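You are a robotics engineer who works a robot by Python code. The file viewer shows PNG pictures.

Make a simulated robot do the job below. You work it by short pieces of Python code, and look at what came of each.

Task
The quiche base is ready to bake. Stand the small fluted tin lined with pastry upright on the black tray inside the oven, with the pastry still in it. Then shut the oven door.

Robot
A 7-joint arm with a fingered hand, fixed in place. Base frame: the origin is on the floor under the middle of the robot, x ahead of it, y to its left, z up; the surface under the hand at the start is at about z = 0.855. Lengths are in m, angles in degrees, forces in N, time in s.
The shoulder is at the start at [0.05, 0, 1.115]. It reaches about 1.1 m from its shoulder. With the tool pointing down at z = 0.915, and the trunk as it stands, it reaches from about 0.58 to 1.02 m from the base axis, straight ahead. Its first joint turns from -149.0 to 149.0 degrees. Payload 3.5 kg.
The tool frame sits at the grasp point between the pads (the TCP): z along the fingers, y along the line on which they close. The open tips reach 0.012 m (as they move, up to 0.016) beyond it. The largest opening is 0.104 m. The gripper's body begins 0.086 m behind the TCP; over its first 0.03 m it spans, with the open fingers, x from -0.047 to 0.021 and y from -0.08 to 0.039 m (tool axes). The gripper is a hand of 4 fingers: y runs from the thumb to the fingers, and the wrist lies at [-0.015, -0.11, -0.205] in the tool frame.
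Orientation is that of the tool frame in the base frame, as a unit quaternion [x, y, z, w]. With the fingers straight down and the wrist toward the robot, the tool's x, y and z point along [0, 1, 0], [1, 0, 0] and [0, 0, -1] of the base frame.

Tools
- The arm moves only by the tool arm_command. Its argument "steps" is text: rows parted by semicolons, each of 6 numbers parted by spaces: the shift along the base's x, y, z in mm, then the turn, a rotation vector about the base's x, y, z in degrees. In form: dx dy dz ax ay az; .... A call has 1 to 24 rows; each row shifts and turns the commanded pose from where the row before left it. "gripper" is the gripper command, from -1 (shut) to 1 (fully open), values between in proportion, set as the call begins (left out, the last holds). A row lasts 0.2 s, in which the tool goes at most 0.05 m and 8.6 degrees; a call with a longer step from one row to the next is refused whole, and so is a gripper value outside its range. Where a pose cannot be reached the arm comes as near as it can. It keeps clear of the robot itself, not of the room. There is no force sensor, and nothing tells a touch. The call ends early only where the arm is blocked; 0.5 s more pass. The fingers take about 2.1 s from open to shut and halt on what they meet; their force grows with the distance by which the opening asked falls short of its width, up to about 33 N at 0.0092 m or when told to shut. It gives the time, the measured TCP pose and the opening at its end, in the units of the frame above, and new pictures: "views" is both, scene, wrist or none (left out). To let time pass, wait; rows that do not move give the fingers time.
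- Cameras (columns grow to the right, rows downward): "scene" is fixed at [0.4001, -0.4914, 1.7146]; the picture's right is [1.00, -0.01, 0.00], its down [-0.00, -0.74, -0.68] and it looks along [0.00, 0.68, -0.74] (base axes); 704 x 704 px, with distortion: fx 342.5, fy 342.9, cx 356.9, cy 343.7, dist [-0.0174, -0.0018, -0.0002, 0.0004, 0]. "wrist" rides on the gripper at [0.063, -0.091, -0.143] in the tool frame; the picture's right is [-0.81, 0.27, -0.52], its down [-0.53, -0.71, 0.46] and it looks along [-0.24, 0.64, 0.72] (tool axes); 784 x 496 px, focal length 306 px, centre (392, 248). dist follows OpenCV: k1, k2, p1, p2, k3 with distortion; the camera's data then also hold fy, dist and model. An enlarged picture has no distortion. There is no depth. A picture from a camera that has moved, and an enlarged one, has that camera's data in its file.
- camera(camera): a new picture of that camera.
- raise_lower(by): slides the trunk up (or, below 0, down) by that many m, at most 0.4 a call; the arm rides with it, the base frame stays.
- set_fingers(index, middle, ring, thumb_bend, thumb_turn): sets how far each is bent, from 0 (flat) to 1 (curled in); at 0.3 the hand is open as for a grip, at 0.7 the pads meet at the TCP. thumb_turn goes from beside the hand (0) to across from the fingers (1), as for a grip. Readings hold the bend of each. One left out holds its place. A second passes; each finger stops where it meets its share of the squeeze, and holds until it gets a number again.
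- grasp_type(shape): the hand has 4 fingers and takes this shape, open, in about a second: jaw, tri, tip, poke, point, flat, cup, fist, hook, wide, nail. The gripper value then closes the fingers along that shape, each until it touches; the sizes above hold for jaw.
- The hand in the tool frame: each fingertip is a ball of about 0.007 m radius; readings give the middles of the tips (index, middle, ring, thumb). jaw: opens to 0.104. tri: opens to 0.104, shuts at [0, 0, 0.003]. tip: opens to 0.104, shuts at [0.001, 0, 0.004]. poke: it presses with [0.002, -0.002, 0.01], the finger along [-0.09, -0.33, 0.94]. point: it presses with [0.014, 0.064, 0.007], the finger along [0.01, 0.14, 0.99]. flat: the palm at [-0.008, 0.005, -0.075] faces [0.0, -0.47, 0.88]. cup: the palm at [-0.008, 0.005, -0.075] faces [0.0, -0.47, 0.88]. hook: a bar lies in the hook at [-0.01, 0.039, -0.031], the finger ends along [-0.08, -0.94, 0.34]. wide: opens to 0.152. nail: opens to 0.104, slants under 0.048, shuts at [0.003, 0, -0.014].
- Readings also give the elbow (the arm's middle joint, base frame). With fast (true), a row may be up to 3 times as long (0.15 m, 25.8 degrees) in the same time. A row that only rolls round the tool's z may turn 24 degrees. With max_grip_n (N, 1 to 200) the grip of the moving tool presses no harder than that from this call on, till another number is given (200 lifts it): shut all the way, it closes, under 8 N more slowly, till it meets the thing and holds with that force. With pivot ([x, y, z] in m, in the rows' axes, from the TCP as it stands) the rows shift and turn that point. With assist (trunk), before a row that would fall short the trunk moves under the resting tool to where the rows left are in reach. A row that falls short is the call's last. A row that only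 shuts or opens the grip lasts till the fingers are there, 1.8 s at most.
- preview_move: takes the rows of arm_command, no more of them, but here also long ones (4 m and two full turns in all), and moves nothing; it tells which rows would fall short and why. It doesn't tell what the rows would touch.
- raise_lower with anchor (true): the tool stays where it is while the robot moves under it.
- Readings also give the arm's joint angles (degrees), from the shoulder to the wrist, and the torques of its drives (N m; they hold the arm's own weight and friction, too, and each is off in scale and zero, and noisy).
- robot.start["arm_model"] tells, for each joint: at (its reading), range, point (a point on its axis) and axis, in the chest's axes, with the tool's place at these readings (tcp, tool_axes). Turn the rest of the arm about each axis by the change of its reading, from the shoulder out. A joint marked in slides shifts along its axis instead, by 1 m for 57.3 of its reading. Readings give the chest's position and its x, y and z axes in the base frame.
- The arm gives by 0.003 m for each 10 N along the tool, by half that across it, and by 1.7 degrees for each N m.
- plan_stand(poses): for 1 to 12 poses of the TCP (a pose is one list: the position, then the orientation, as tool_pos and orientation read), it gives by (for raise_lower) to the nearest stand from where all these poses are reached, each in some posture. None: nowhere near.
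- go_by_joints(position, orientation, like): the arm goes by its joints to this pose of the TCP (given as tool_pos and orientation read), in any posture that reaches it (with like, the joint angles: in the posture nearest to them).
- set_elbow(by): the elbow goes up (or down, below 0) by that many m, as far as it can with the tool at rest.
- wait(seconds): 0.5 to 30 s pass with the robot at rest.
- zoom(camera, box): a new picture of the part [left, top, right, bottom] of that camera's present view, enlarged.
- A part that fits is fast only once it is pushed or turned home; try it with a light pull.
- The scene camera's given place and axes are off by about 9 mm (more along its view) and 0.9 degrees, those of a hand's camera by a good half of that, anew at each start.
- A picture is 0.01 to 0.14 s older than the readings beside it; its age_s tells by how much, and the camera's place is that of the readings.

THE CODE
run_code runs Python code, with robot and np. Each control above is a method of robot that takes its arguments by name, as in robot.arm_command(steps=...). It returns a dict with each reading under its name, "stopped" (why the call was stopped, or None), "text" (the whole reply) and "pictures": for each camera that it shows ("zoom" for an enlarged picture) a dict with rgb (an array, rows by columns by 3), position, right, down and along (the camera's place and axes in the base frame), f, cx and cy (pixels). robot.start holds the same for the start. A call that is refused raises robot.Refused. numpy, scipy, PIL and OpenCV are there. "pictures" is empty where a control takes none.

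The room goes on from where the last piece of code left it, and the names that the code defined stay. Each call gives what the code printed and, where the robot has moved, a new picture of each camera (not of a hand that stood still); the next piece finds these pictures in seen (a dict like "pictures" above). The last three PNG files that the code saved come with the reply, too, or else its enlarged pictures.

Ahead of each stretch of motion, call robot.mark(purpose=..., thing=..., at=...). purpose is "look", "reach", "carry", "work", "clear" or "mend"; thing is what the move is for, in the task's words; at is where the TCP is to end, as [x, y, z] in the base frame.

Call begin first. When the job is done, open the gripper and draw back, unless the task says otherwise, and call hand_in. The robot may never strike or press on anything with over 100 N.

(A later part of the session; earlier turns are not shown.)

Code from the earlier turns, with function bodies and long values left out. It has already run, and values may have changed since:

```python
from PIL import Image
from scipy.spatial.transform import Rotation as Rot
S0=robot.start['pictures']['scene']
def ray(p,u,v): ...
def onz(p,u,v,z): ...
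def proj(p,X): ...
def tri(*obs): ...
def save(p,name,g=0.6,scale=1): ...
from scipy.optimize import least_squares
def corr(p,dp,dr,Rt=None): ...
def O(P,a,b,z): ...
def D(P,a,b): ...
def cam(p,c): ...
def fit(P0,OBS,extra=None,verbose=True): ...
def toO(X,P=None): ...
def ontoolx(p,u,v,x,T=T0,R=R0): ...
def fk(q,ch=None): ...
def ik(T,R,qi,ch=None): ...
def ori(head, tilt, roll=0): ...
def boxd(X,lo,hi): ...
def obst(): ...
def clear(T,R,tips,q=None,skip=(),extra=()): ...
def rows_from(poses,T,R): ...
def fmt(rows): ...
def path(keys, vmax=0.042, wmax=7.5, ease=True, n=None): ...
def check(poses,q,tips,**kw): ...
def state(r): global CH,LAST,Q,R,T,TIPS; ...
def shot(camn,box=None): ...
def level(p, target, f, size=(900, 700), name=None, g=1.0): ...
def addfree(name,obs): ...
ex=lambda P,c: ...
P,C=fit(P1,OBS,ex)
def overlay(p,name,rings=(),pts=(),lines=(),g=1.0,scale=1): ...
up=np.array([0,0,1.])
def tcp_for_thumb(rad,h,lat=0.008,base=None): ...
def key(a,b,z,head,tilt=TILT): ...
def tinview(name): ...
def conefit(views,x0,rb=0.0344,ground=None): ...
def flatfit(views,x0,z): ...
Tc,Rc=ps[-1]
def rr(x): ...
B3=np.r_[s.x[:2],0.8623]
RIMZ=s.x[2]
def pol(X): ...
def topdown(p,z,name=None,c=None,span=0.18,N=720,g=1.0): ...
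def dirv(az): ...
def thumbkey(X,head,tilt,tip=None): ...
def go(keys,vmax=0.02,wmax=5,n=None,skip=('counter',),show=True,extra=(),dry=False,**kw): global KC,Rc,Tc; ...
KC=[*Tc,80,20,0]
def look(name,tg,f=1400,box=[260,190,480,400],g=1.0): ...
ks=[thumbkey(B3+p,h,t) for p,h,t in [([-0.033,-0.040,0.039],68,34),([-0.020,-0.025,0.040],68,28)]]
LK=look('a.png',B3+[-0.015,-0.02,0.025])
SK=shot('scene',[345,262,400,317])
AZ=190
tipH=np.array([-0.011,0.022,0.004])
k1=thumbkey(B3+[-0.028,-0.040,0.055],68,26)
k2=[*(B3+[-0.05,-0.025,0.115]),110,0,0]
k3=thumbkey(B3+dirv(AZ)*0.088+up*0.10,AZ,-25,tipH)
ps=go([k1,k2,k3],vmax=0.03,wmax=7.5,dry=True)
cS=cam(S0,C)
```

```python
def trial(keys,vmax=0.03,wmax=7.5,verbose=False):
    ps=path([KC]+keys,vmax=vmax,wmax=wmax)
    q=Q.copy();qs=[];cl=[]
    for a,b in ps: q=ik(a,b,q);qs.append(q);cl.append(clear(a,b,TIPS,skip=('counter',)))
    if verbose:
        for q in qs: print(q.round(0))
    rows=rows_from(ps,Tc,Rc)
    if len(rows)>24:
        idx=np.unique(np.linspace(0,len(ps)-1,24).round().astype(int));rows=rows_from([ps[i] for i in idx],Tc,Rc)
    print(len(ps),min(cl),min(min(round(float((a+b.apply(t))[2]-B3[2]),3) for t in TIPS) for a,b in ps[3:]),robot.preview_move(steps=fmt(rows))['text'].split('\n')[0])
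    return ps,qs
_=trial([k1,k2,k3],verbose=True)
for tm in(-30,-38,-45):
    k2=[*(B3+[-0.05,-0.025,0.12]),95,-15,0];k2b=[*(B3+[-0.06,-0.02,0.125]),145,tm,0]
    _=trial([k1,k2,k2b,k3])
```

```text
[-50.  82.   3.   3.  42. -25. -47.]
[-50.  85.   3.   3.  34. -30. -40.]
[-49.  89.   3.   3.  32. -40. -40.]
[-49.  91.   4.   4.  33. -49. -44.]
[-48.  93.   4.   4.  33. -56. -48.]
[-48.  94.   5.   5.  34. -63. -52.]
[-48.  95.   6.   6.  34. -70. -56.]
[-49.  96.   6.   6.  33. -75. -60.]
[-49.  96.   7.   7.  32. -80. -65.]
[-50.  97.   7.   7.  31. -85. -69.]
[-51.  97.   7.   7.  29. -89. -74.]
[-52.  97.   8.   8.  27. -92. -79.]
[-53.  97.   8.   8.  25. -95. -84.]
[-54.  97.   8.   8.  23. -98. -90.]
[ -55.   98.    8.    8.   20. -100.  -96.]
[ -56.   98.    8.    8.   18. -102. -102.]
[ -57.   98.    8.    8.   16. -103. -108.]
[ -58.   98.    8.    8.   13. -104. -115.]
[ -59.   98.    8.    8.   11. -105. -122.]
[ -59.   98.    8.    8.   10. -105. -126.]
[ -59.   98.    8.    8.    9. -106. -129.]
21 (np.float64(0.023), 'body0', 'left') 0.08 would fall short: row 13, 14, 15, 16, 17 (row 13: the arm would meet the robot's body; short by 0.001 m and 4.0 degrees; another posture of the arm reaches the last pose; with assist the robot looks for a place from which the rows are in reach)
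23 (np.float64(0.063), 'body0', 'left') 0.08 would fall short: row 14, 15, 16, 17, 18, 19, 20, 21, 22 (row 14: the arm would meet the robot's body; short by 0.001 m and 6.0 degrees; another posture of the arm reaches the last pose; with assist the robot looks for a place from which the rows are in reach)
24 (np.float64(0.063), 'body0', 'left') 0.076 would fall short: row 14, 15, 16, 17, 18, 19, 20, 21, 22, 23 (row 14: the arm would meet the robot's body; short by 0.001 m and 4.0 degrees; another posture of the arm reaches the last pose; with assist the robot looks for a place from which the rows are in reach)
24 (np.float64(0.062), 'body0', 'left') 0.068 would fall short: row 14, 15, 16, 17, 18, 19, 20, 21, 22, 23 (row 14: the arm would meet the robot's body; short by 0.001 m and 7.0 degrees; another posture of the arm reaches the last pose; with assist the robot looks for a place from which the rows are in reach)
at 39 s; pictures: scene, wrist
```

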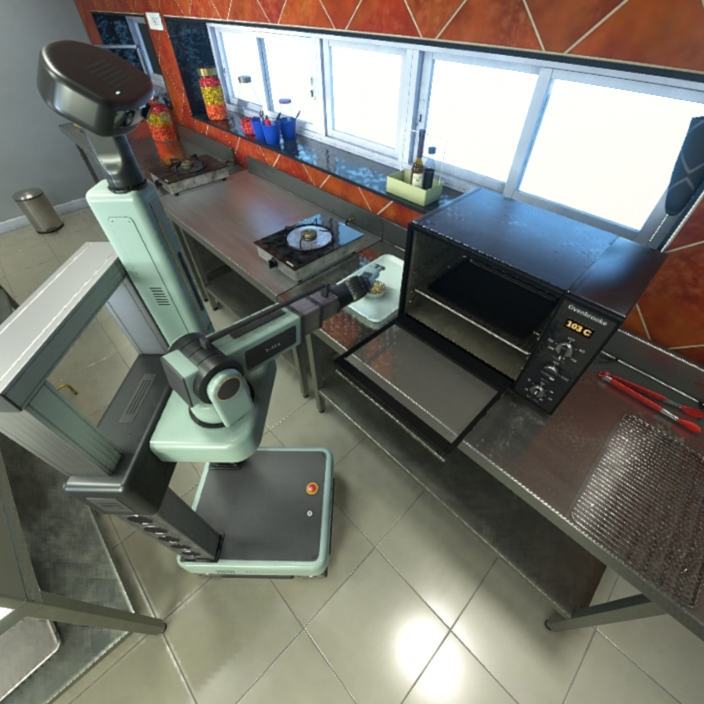

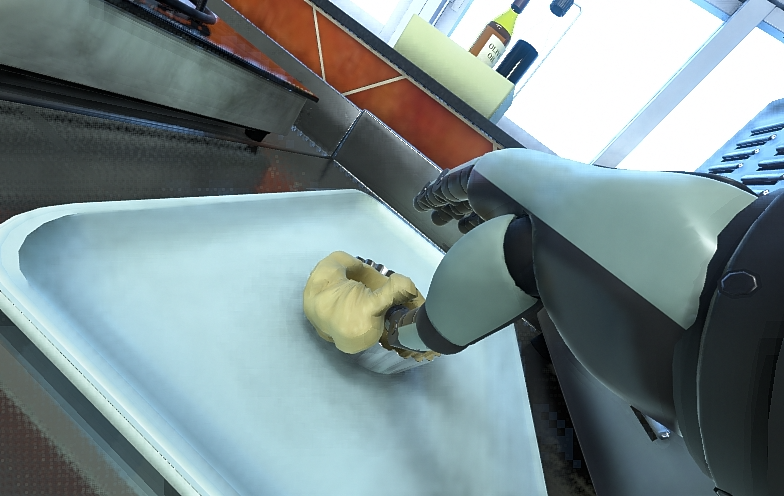

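```python
def ori(head,tilt,lean=0):
    Rb=Rot.from_matrix(np.array([[0,1,0],[1,0,0],[0,0,-1]]).T)
    return Rot.from_euler('z',head,degrees=True)*Rot.from_euler('x',lean,degrees=True)*Rot.from_euler('y',-tilt,degrees=True)*Rb
def tipkey(X,head,tilt,tip,lean=0): return [*(np.array(X)-ori(head,tilt,lean).apply(tip)),head,tilt,lean]
k2=[*(B3+[-0.045,-0.025,0.105]),105,-8,-10];k2b=[*(B3+[-0.06,-0.02,0.11]),150,-22,-16];k2c=[*(B3+[-0.065,-0.015,0.10]),178,-25,-10]
k3=tipkey(B3+dirv(AZ)*0.09+up*0.075,AZ,-25,tipH)
_=trial([k1,k2,k2b,k2c,k3],verbose=True)
sc=[tipkey(B3+dirv(AZ)*r+up*h,AZ,t,tipH) for r,h,t in[(0.088,0.01,-25),(0.048,0.0085,-25),(0.058,0.032,-25),(0.03,0.045,-15)]]
_=trial([k1,k2,k2b,k2c,k3]+sc,vmax=0.045)
```

```text
[-50.  82.   3.   3.  42. -25. -48.]
[-50.  85.   3.   3.  34. -29. -40.]
[-50.  88.   3.   3.  28. -39. -37.]
[-50.  91.   4.   4.  26. -47. -38.]
[-51.  93.   4.   4.  24. -54. -41.]
[-51.  94.   5.   5.  22. -60. -44.]
[-52.  95.   5.   5.  20. -65. -48.]
[-53.  96.   6.   6.  18. -69. -53.]
[-54.  97.   6.   6.  17. -72. -58.]
[-54.  97.   6.   6.  16. -75. -63.]
[-55.  97.   6.   6.  16. -77. -69.]
[-56.  98.   6.   6.  15. -79. -76.]
[-56.  98.   6.   6.  15. -80. -82.]
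[-56.  98.   6.   6.  15. -81. -89.]
[-56.  98.   6.   6.  16. -83. -96.]
[ -56.   98.    7.    7.   17.  -86. -103.]
[ -57.   97.    7.    7.   17.  -88. -109.]
[ -57.   97.    7.    7.   16.  -91. -115.]
[ -57.   97.    7.    7.   15.  -95. -121.]
[ -58.   96.    8.    8.   13.  -99. -125.]
[ -59.   96.    8.    8.   11. -102. -128.]
[ -59.   96.    8.    8.    9. -103. -129.]
22 (np.float64(0.069), 'body0', 'left') 0.055 every row is in reach
26 (np.float64(0.044), 'body5', 'left') -0.012 every row is in reach
at 39 s; pictures: scene, wrist
```

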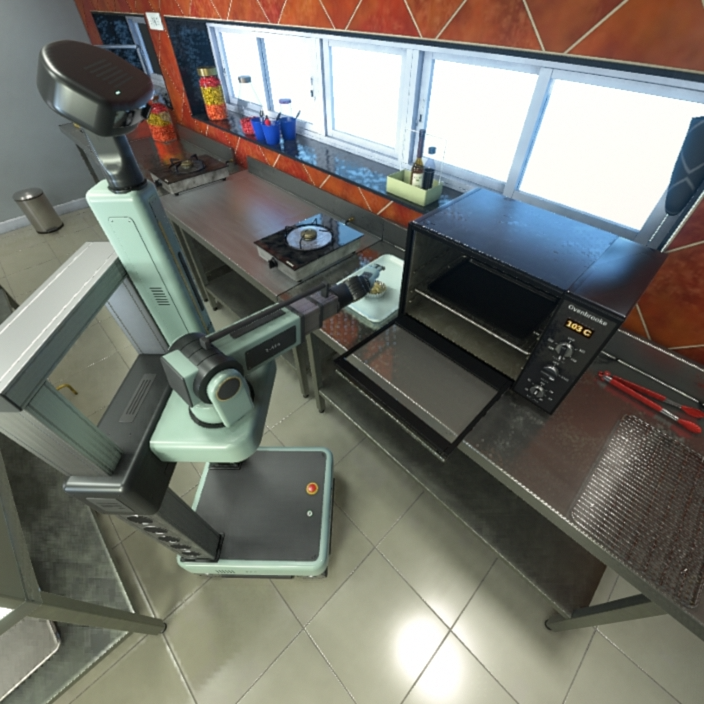

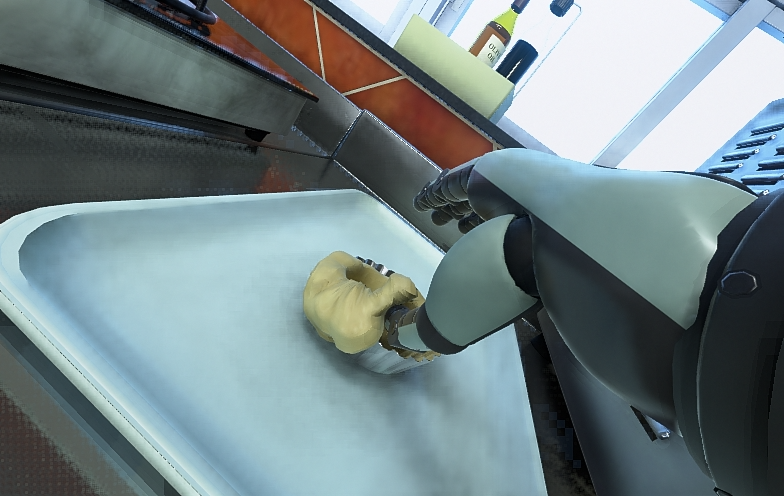

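```python
robot.mark(purpose='mend',thing='pastry hanging out of the tin',at=[round(float(v),3) for v in k3[:3]])
go([k1,k2,k2b,k2c,k3],vmax=0.03,wmax=7.5)
state(robot.set_fingers(index=0.60,middle=0.58,ring=0.60,thumb_bend=0.05))
SK=shot('scene',[335,250,405,320]);save(SK,'c.png',1.1)
W=shot('wrist');uv=proj(cam(W,C),B3+[-0.015,0,0.02])[0];print(uv)
WL=shot('wrist',[uv[0]-110,uv[1]-80,uv[0]+110,uv[1]+80]);LL=level(WL,B3+[-0.015,0,0.02],1700,name='a.png')
```

```text
rows 22 min clearance (np.float64(0.069), 'body0', 'left') q [ -59.   96.    8.    8.    9. -103. -129.]
{'stopped': None, 'time_s': 43.5, 'tool_pos': [0.3856, 0.5655, 0.95], 'orientation': [0.749, -0.626, 0.137, -0.167], 'finger_gap': 0.0724, 'bend': [0.18, 0.17, 0.15, 0.67, 1.0], 'fingertips': [[0.0083, 0.0774, -0.0064], [-0.011, 0.0811, -0.0006], [-0.0299, 0.0809, -0.0085], [-0.0026, -0.0099, 0.0011]], 'joint angles': [-59.1, 95.9, 8.2, 7.9, 9.5, -103.6, -129.4], 'joint torques': [-0.79, 19.21, 2.61, 0.62, 0.36, -0.36, 0.21], 'chest position': [0.0003, 0.0014, 1.1149]}
err [ 0.0007 -0.0009 -0.0002] [0.21 0.08 0.27]
{'stopped': None, 'time_s': 44.9, 'tool_pos': [0.3853, 0.5656, 0.9499], 'orientation': [0.749, -0.627, 0.137, -0.166], 'finger_gap': 0.0964, 'bend': [0.47, 0.48, 0.47, 0.0, 1.0], 'fingertips': [[0.0075, 0.0335, 0.0074], [-0.011, 0.033, 0.0066], [-0.0287, 0.0361, 0.004], [-0.0133, -0.0741, -0.0072]], 'joint angles': [-59.1, 95.9, 8.2, 7.9, 9.5, -103.6, -129.3], 'joint torques': [-0.69, 19.15, 3.17, 1.56, 0.09, -0.15, 0.14], 'chest position': [0.0003, 0.0014, 1.1149]}
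[345.85331027 373.14417032]
at 45 s; pictures: scene, wrist, c.png, a.png
```

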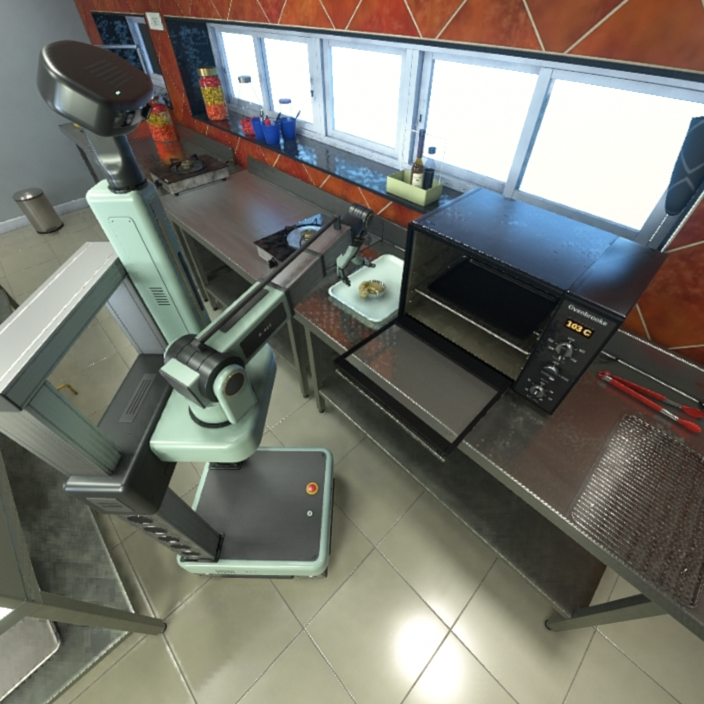

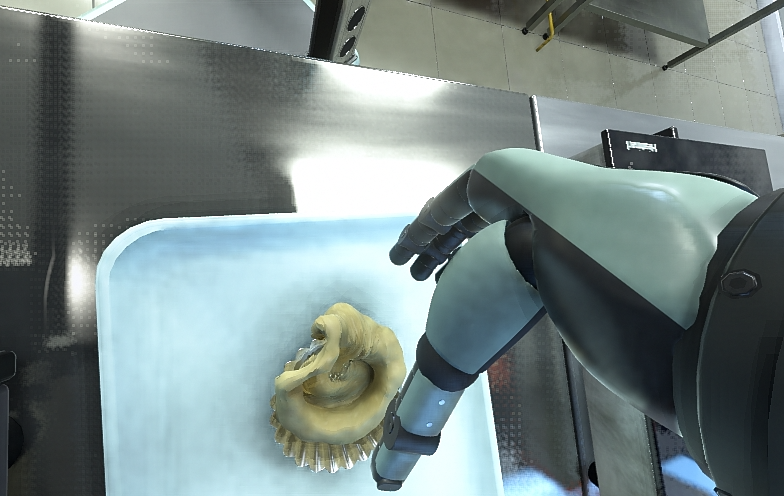

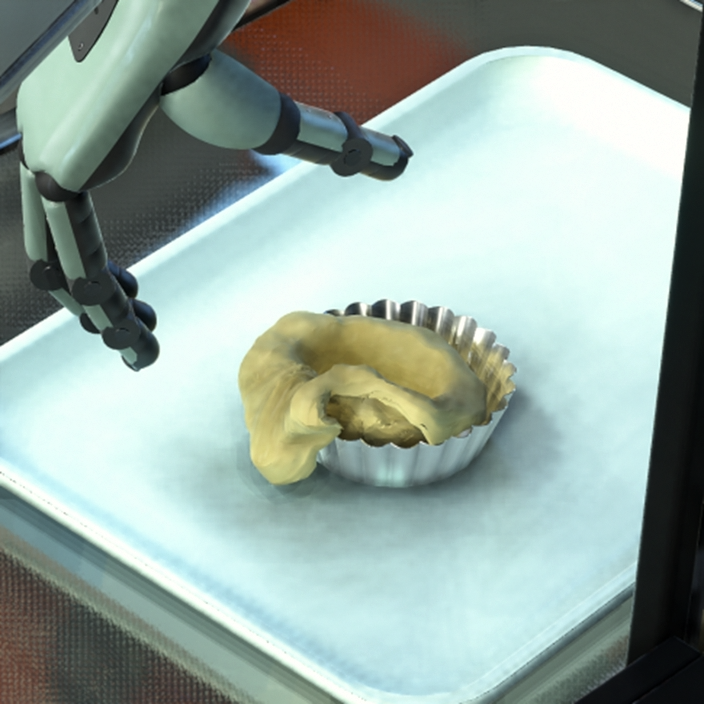

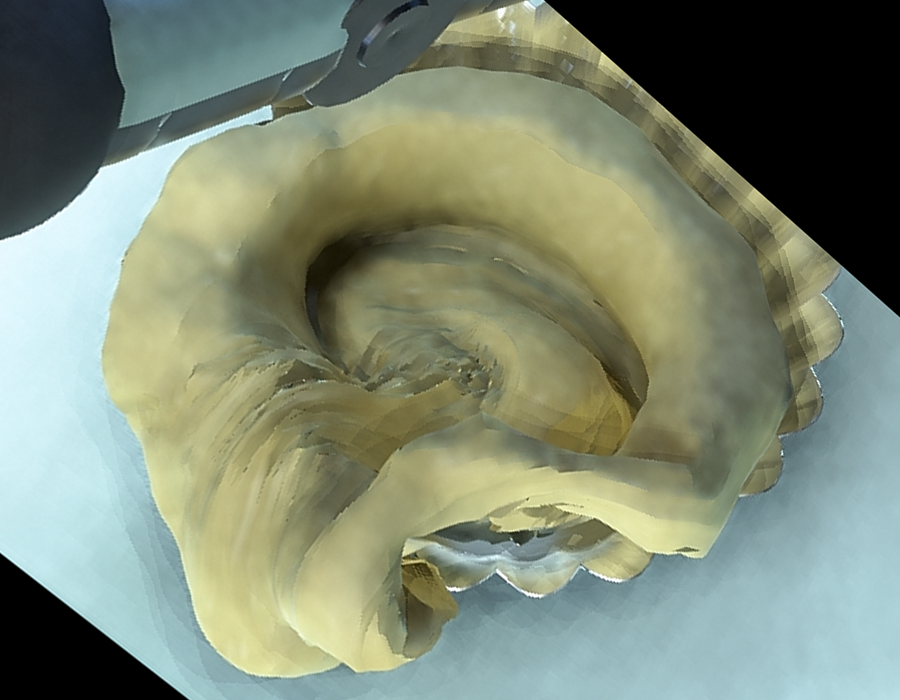

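```python
r=robot.camera(camera='wrist');print({k:v for k,v in r.items() if k not in('pictures','text')})
WM=shot('wrist',[250,285,440,490])
Image.fromarray(np.hstack([topdown(WM,RIMZ),topdown(WM,0.872)])).save('a.png')
SM=shot('scene',[340,258,398,316])
Image.fromarray(np.hstack([topdown(SM,RIMZ),topdown(SM,0.872)])).save('b.png')
overlay(SM,'c.png',[(B3,0.0344,'red'),(B3+up*0.028,0.046,'blue')],pts=[(T+R.apply(t),0.007,'red') for t in TIPS])
```

```text
{'stopped': None, 'taken': ''}
at 45 s; pictures: a.png, b.png, c.png
```

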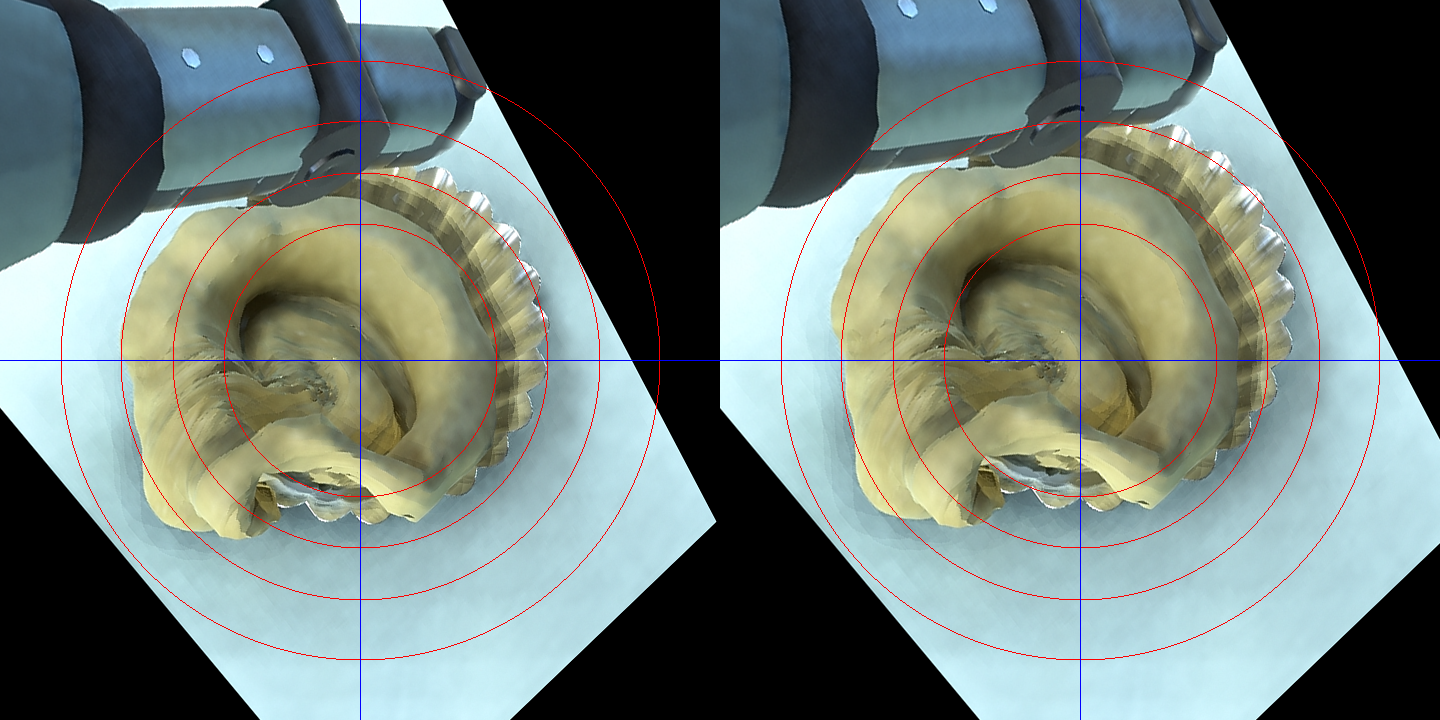

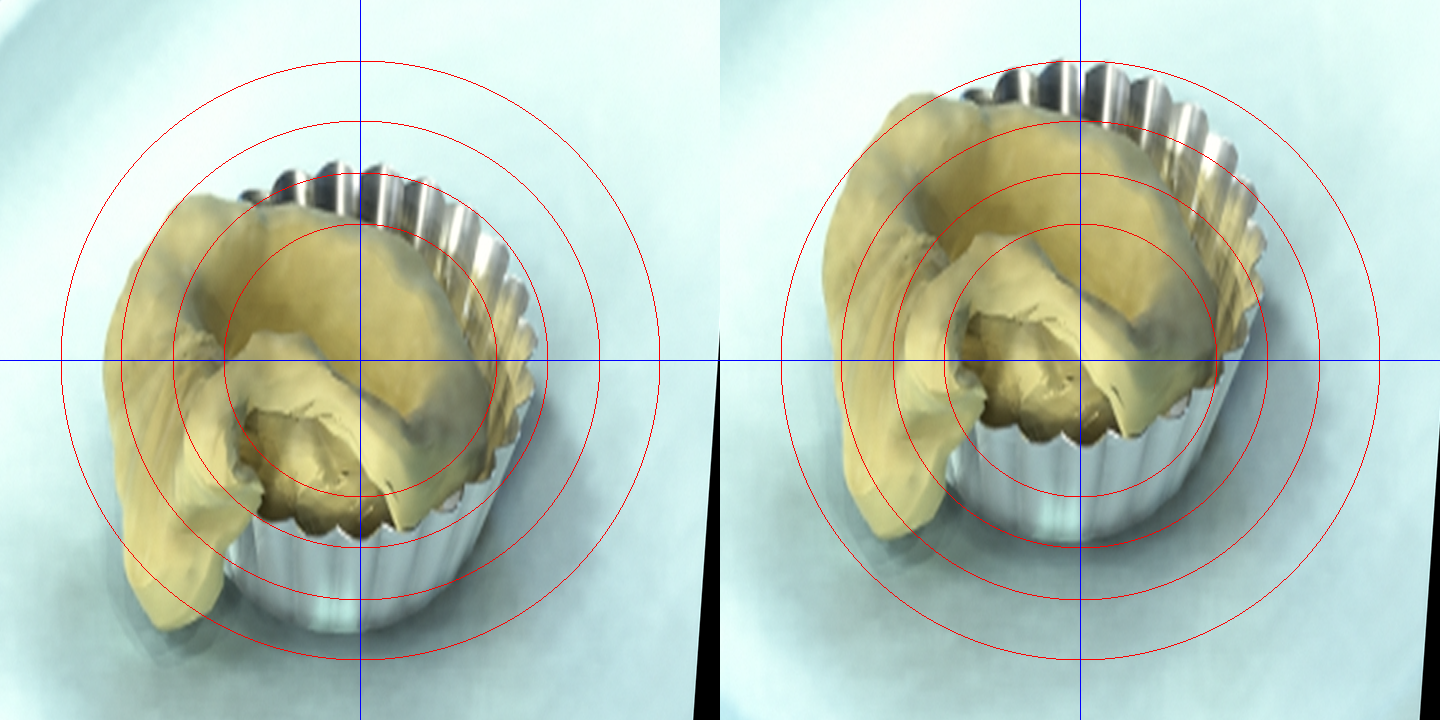

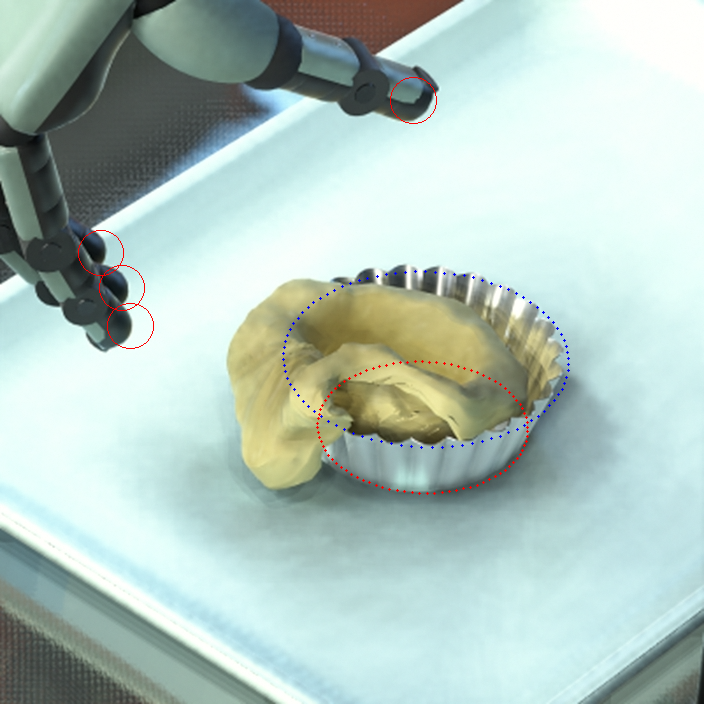

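```python
B4=B3+[-0.002,0.0025,0];AZ=208
state(robot.set_fingers(index=0.60,middle=0.58,ring=0.60))
print(TIPS)
tipH=TIPS[1].copy()
print([(ori(AZ,-25).apply(t-tipH)).round(4) for t in TIPS])
low=min(ori(AZ,-25).apply(t-tipH)[2] for t in TIPS[:3])
ks=[tipkey(B4+dirv(AZ)*r+up*(h-low),AZ,t,tipH) for r,h,t in[(0.088,0.03,-25),(0.083,0.0095,-25)]]
go(ks,vmax=0.02)
SM=shot('scene',[340,258,398,316]);overlay(SM,'c.png',[(B4,0.0344,'red'),(B4+up*0.028,0.046,'blue')],pts=[(T+R.apply(t),0.007,'red') for t in TIPS])
LL=look('a.png',B4+[-0.03,-0.015,0.015],1300,box=[250,210,480,440])
print([pol(T+R.apply(t)) for t in TIPS])
```

```text
{'stopped': None, 'time_s': 45.9, 'tool_pos': [0.3853, 0.5656, 0.9499], 'orientation': [0.749, -0.627, 0.137, -0.166], 'finger_gap': 0.0821, 'bend': [0.6, 0.57, 0.6, 0.0, 1.0], 'fingertips': [[0.0052, 0.02, 0.0038], [-0.0104, 0.024, 0.0045], [-0.0278, 0.0206, 0.0004], [-0.0133, -0.0741, -0.0072]], 'joint angles': [-59.1, 95.9, 8.2, 7.9, 9.5, -103.6, -129.3], 'joint torques': [-0.75, 19.84, 2.82, 1.75, 0.29, -0.13, 0.17], 'chest position': [0.0003, 0.0014, 1.1149]}
[[ 0.0052  0.02    0.0038]
 [-0.0104  0.024   0.0045]
 [-0.0278  0.0206  0.0004]
 [-0.0133 -0.0741 -0.0072]]
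[array([ 0.0103, -0.0122,  0.0023]), array([0., 0., 0.]), array([-0.007 ,  0.016 ,  0.0052]), array([0.0728, 0.042 , 0.0521])]
rows 8 min clearance (np.float64(0.075), 'body5', 'left') q [ -58.   90.    8.    8.    6. -101. -149.]
{'stopped': None, 'time_s': 48.0, 'tool_pos': [0.4019, 0.551, 0.8876], 'orientation': [0.836, -0.505, 0.113, -0.184], 'finger_gap': 0.0819, 'bend': [0.6, 0.57, 0.6, 0.0, 1.0], 'fingertips': [[0.0052, 0.02, 0.0038], [-0.0104, 0.024, 0.0045], [-0.0278, 0.0206, 0.0004], [-0.0133, -0.0741, -0.0072]], 'joint angles': [-57.9, 90.5, 8.0, 7.7, 6.2, -100.9, -149.2], 'joint torques': [-0.27, 19.03, 0.27, -0.86, 0.1, -0.2, 0.11], 'chest position': [0.0003, 0.0014, 1.1149]}
err [ 0.0011 -0.0023  0.0016] [-0.19 -0.02 -0.31]
['r 0.0818 az 219 h 0.0134', 'r 0.0837 az 208 h 0.0111', 'r 0.0842 az 196 h 0.0162', 'r 0.0033 az 112 h 0.0630']
at 48 s; pictures: scene, wrist, c.png, a.png
```

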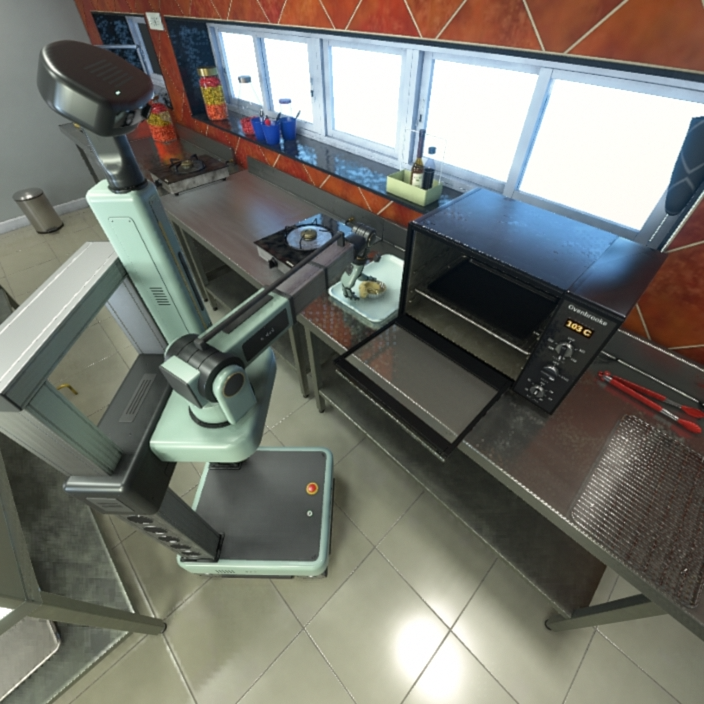

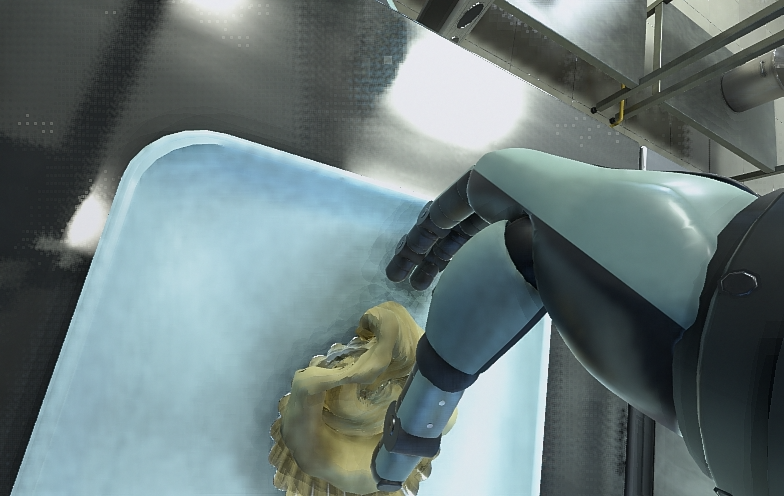

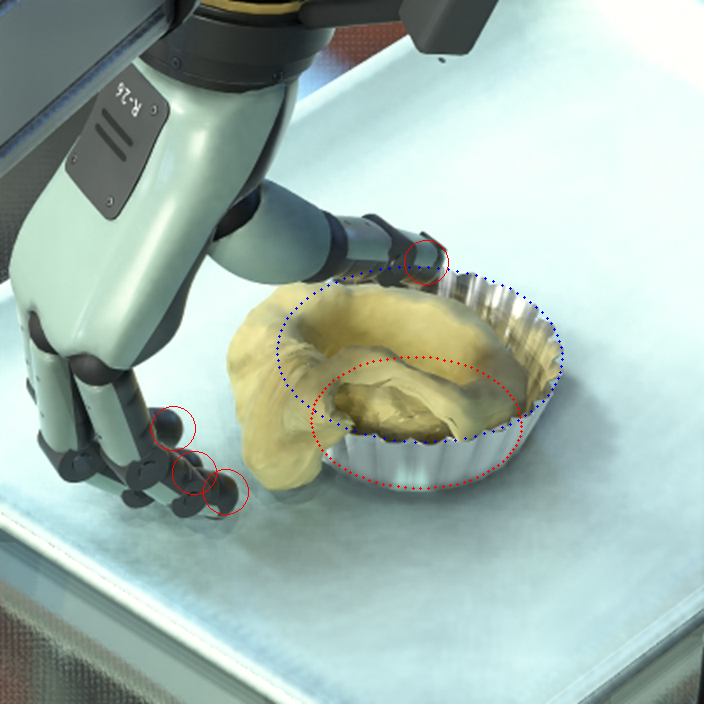

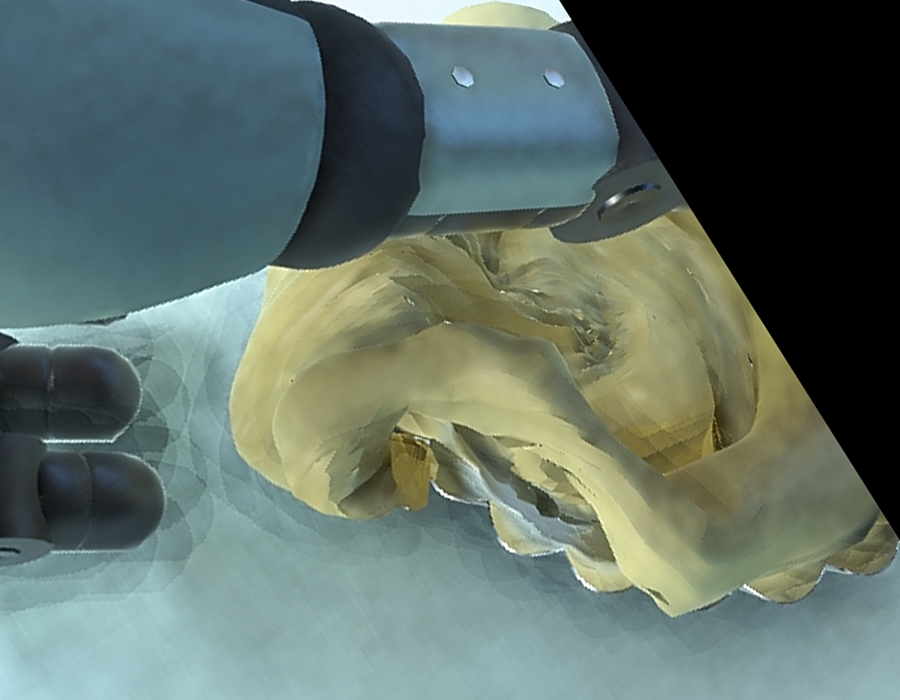

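```python
off=-(T-Tc)
ks=[tipkey(B4+off+dirv(AZ)*r+up*h,AZ,t,tipH) for r,h,t in[(0.074,0.008,-25),(0.049,0.008,-25),(0.051,0.018,-26),(0.056,0.031,-27),(0.053,0.039,-27)]]
go(ks,vmax=0.007)
SM=shot('scene',[340,258,398,316]);save(SM,'c.png',1.1)
LL=look('a.png',B4+[-0.02,-0.01,0.03],1300,box=[250,230,480,470])
print([pol(T+R.apply(t)) for t in TIPS])
```

```text
rows 12 min clearance (np.float64(0.066), 'body5', 'left') q [ -57.   93.    8.    8.    5. -101. -150.]
{'stopped': None, 'time_s': 50.9, 'tool_pos': [0.4258, 0.5695, 0.9144], 'orientation': [0.833, -0.503, 0.12, -0.199], 'finger_gap': 0.0826, 'bend': [0.6, 0.57, 0.6, 0.0, 1.0], 'fingertips': [[0.0052, 0.02, 0.0038], [-0.0104, 0.024, 0.0045], [-0.0278, 0.0206, 0.0004], [-0.0133, -0.0741, -0.0072]], 'joint angles': [-57.3, 92.8, 8.6, 8.3, 5.2, -101.6, -149.8], 'joint torques': [-0.9, 20.33, 1.84, 0.26, 0.22, -0.22, 0.24], 'chest position': [0.0003, 0.0014, 1.1149]}
err [ 0.0001 -0.     -0.0002] [-0.05  0.13 -0.25]
['r 0.0512 az 219 h 0.0397', 'r 0.0537 az 202 h 0.0372', 'r 0.0571 az 184 h 0.0424', 'r 0.0300 az 44 h 0.0920']
at 51 s; pictures: scene, wrist, c.png, a.png
```

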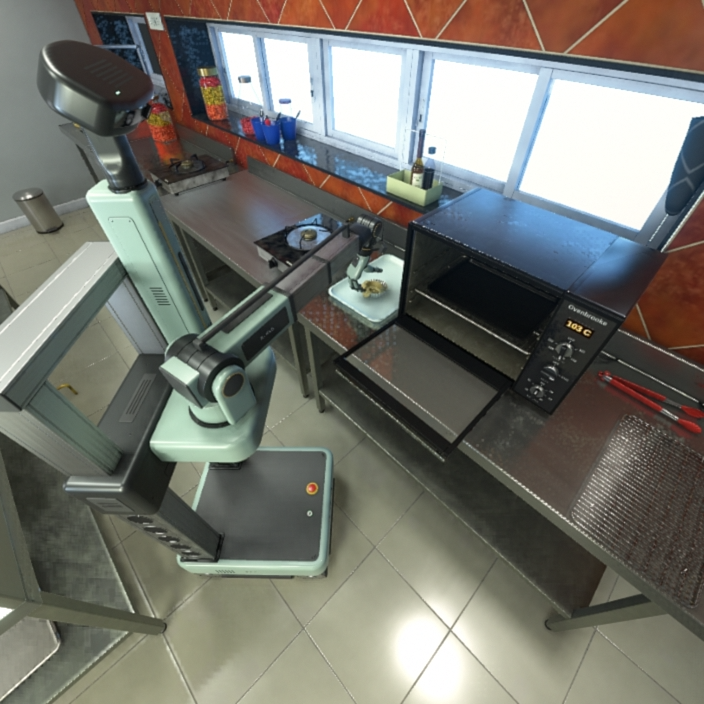

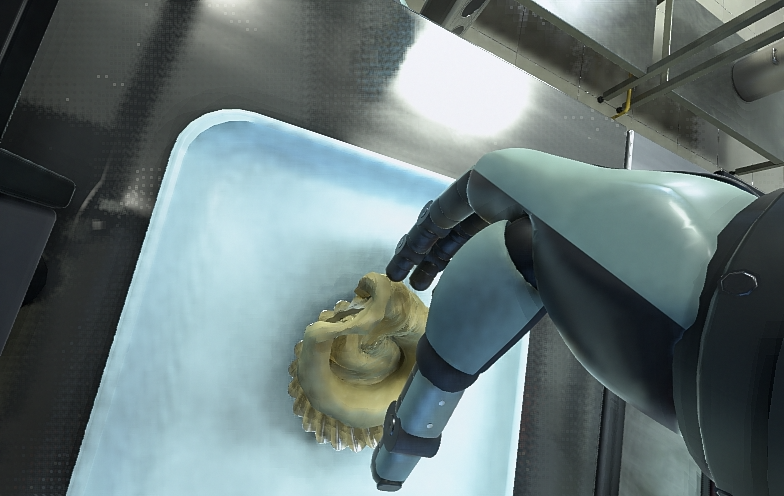

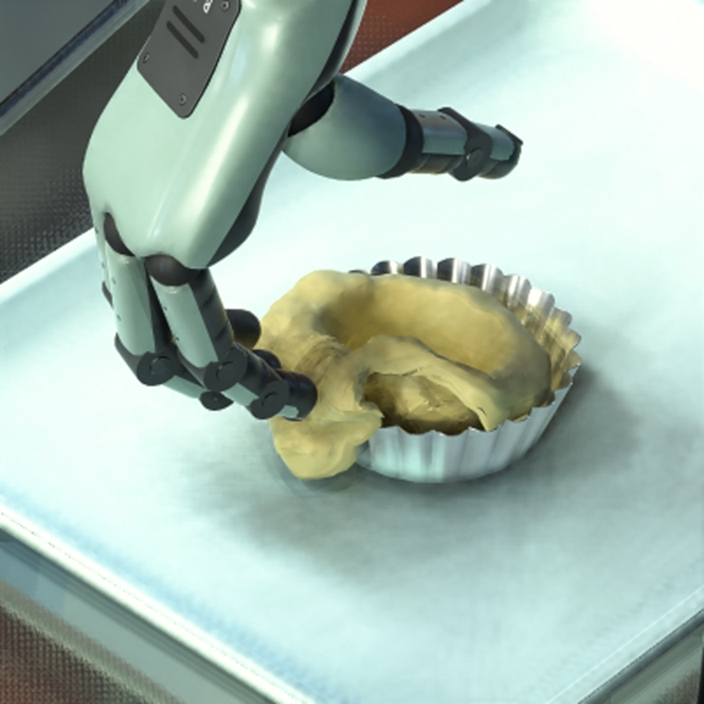

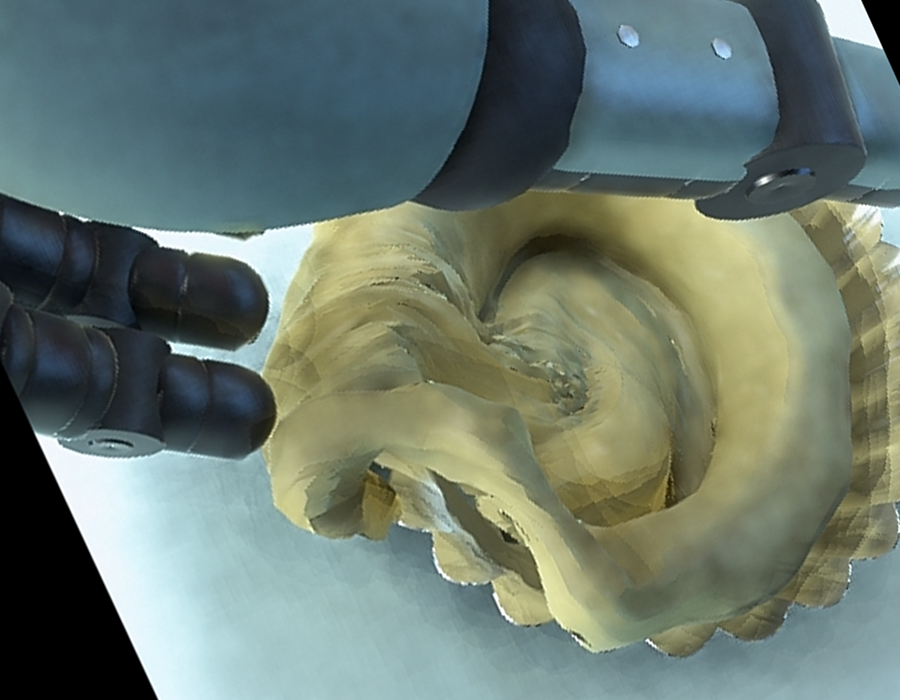

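```python
def oncyl(p,u,v,c,r):
    o,d=ray(cam(p,C),u,v);o2=o[:2]-c[:2];a=d[:2]@d[:2];b=2*o2@d[:2];cc=o2@o2-r*r;D=b*b-4*a*cc
    t=(-b-np.sqrt(max(D,0)))/(2*a);X=o+t*d;e=X-c
    return 'r%.3f az%.0f h%.3f'%(np.hypot(*e[:2]),np.degrees(np.arctan2(e[1],e[0]))%360,e[2])
for uv in [(30,350),(50,425),(85,465),(130,505),(200,522),(270,533),(350,517),(410,500),(450,445),(466,380)]:
    print(uv,[oncyl(LK,*uv,B4,r) for r in(0.045,0.052,0.06)])
WM=shot('wrist',[270,255,450,470])
def rimfit(views,x0):
    def rr(x): return [np.linalg.norm(onz(cam(p,C),*uv,RIMZ)[:2]-x[:2])-0.0462 for p,pts in views for uv in pts]
    s=least_squares(rr,x0[:2]);print(s.x.round(4),np.round(s.fun*1000,1));return np.r_[s.x,0.8623]
B5s=rimfit([(SM,[(388,262),(420,258),(454,259),(486,265),(516,276),(543,292),(566,313),(578,337),(412,435),(448,436),(485,431)])],B4)
B5w=rimfit([(LL,[(465,585),(530,626),(680,657),(760,641),(828,604),(880,556)])],B4)
B5=(B5s+B5w)/2
Image.fromarray(np.hstack([topdown(WM,RIMZ,c=B5),topdown(SM,RIMZ,c=B5)])).save('a.png')
```

```text
(30, 350) ['r0.056 az154 h0.016', 'r0.056 az154 h0.016', 'r0.060 az175 h0.030']
(50, 425) ['r0.055 az153 h0.003', 'r0.055 az153 h0.003', 'r0.060 az176 h0.019']
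(85, 465) ['r0.051 az152 h-0.007', 'r0.052 az161 h-0.001', 'r0.060 az183 h0.016']
(130, 505) ['r0.046 az150 h-0.017', 'r0.052 az179 h0.002', 'r0.060 az191 h0.013']
(200, 522) ['r0.045 az186 h-0.002', 'r0.052 az195 h0.006', 'r0.060 az201 h0.015']
(270, 533) ['r0.045 az202 h0.001', 'r0.052 az206 h0.008', 'r0.060 az210 h0.016']
(350, 517) ['r0.045 az217 h0.007', 'r0.052 az218 h0.012', 'r0.060 az220 h0.019']
(410, 500) ['r0.045 az227 h0.010', 'r0.052 az227 h0.015', 'r0.060 az227 h0.022']
(450, 445) ['r0.045 az233 h0.018', 'r0.052 az232 h0.023', 'r0.060 az231 h0.029']
(466, 380) ['r0.045 az236 h0.028', 'r0.052 az234 h0.033', 'r0.060 az233 h0.038']
[0.457  0.5961] [ 0.7  0.8  0.8  0.5  0.  -0.3  0.1  0.2  1.3  0.9  0.4]
[0.4619 0.5996] [-0.3 -0.1  0.4  0.3 -0.2 -0.3]
at 51 s; pictures: a.png
```

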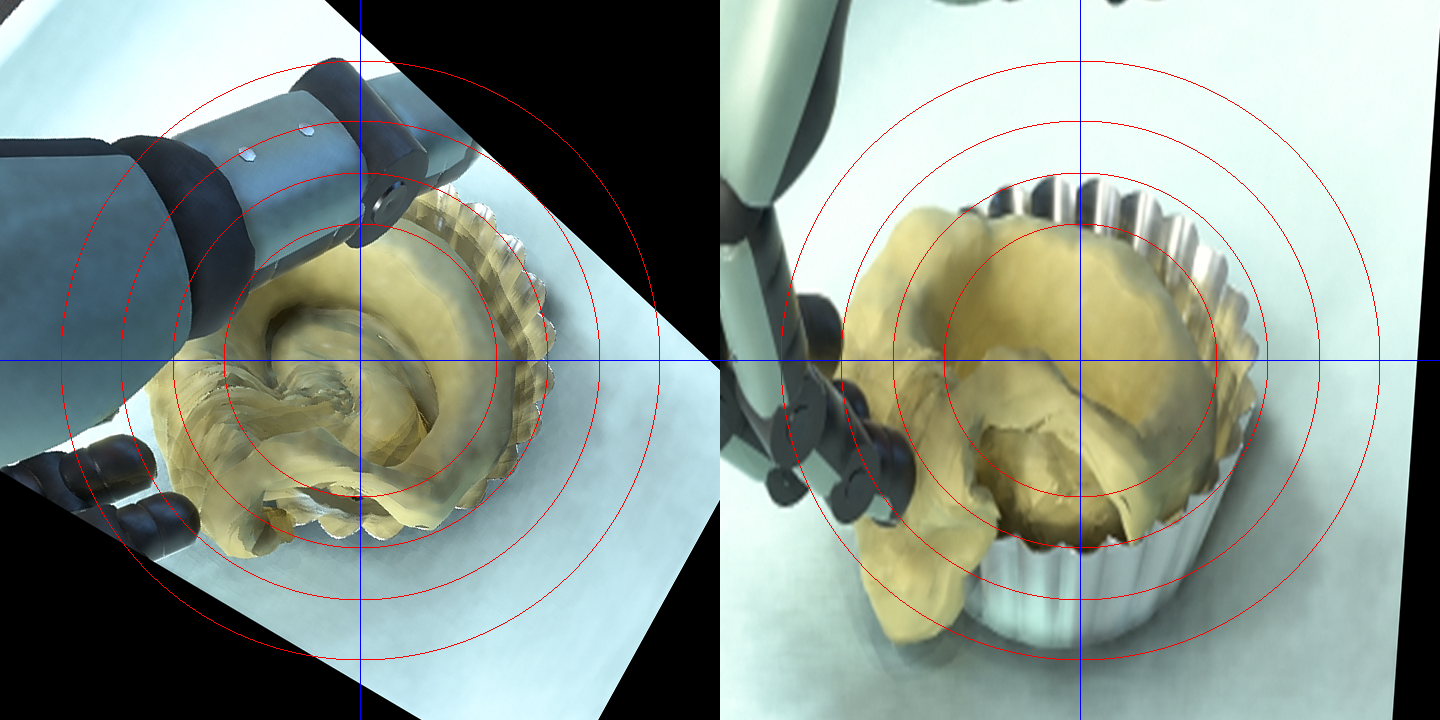

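```python
B5=B5w.copy();AZ=214
def pol(X,c=None):
    d=X-(B5 if c is None else c);return 'r %.4f az %.0f h %.4f'%(np.hypot(*d[:2]),np.degrees(np.arctan2(d[1],d[0]))%360,d[2])
robot.mark(purpose='mend',thing='pastry hanging out of the tin',at=[round(float(v),3) for v in B5+dirv(AZ)*0.025+up*0.02])
state(robot.set_fingers(index=0.585,middle=0.60,ring=0.565))
tipH=TIPS[1].copy()
best=min(np.arange(-8,8.1,0.5),key=lambda l:np.ptp([ori(AZ,-25,l).apply(t)[2] for t in TIPS[:3]]))
hs=np.array([ori(AZ,-25,best).apply(t-tipH)[2] for t in TIPS[:3]]);print('lean',best,hs)
LEAN=float(best);low=hs.min()
ks=[tipkey(B5+dirv(AZ)*r+up*(h-low),AZ,-25,tipH,LEAN) for r,h in[(0.075,0.028),(0.079,0.010),(0.077,0.0055)]]
go(ks,vmax=0.010)
SM=shot('scene',[340,258,398,316]);overlay(SM,'c.png',[(B5s,0.0344,'red'),(B5s+up*0.028,0.046,'blue')],pts=[(T+R.apply(t),0.007,'red') for t in TIPS])
LL=look('a.png',B5+[-0.035,-0.025,0.015],1500,box=[250,210,480,440])
print([pol(T+R.apply(t)) for t in TIPS])
```

```text
{'stopped': None, 'time_s': 51.7, 'tool_pos': [0.4258, 0.5695, 0.9144], 'orientation': [0.833, -0.503, 0.12, -0.199], 'finger_gap': 0.0845, 'bend': [0.58, 0.6, 0.56, 0.0, 1.0], 'fingertips': [[0.0065, 0.0223, 0.0041], [-0.0106, 0.02, 0.0036], [-0.0277, 0.0257, 0.001], [-0.0133, -0.0741, -0.0072]], 'joint angles': [-57.3, 92.8, 8.6, 8.3, 5.2, -101.6, -149.8], 'joint torques': [-0.84, 19.64, 1.65, 0.6, 0.15, -0.1, 0.22], 'chest position': [0.0003, 0.0014, 1.1149]}
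lean 2.5 [-0.00067793  0.         -0.00079837]
rows 7 min clearance (np.float64(0.069), 'body5', 'left') q [ -58.   90.    8.    8.    3. -102. -155.]
{'stopped': None, 'time_s': 53.6, 'tool_pos': [0.4179, 0.556, 0.8813], 'orientation': [0.863, -0.456, 0.122, -0.182], 'finger_gap': 0.0845, 'bend': [0.58, 0.6, 0.56, 0.0, 1.0], 'fingertips': [[0.0065, 0.0223, 0.0041], [-0.0106, 0.02, 0.0036], [-0.0277, 0.0257, 0.001], [-0.0133, -0.0741, -0.0072]], 'joint angles': [-58.0, 90.0, 8.4, 8.1, 2.7, -101.7, -155.3], 'joint torques': [-0.7, 19.23, -0.15, -0.85, 0.15, -0.18, 0.12], 'chest position': [0.0003, 0.0014, 1.1149]}
err [ 0.0005 -0.0015  0.0005] [ 0.06 -0.18 -0.27]
['r 0.0815 az 227 h 0.0061', 'r 0.0774 az 215 h 0.0068', 'r 0.0850 az 203 h 0.0059', 'r 0.0045 az 78 h 0.0564']
at 54 s; pictures: scene, wrist, c.png, a.png
```

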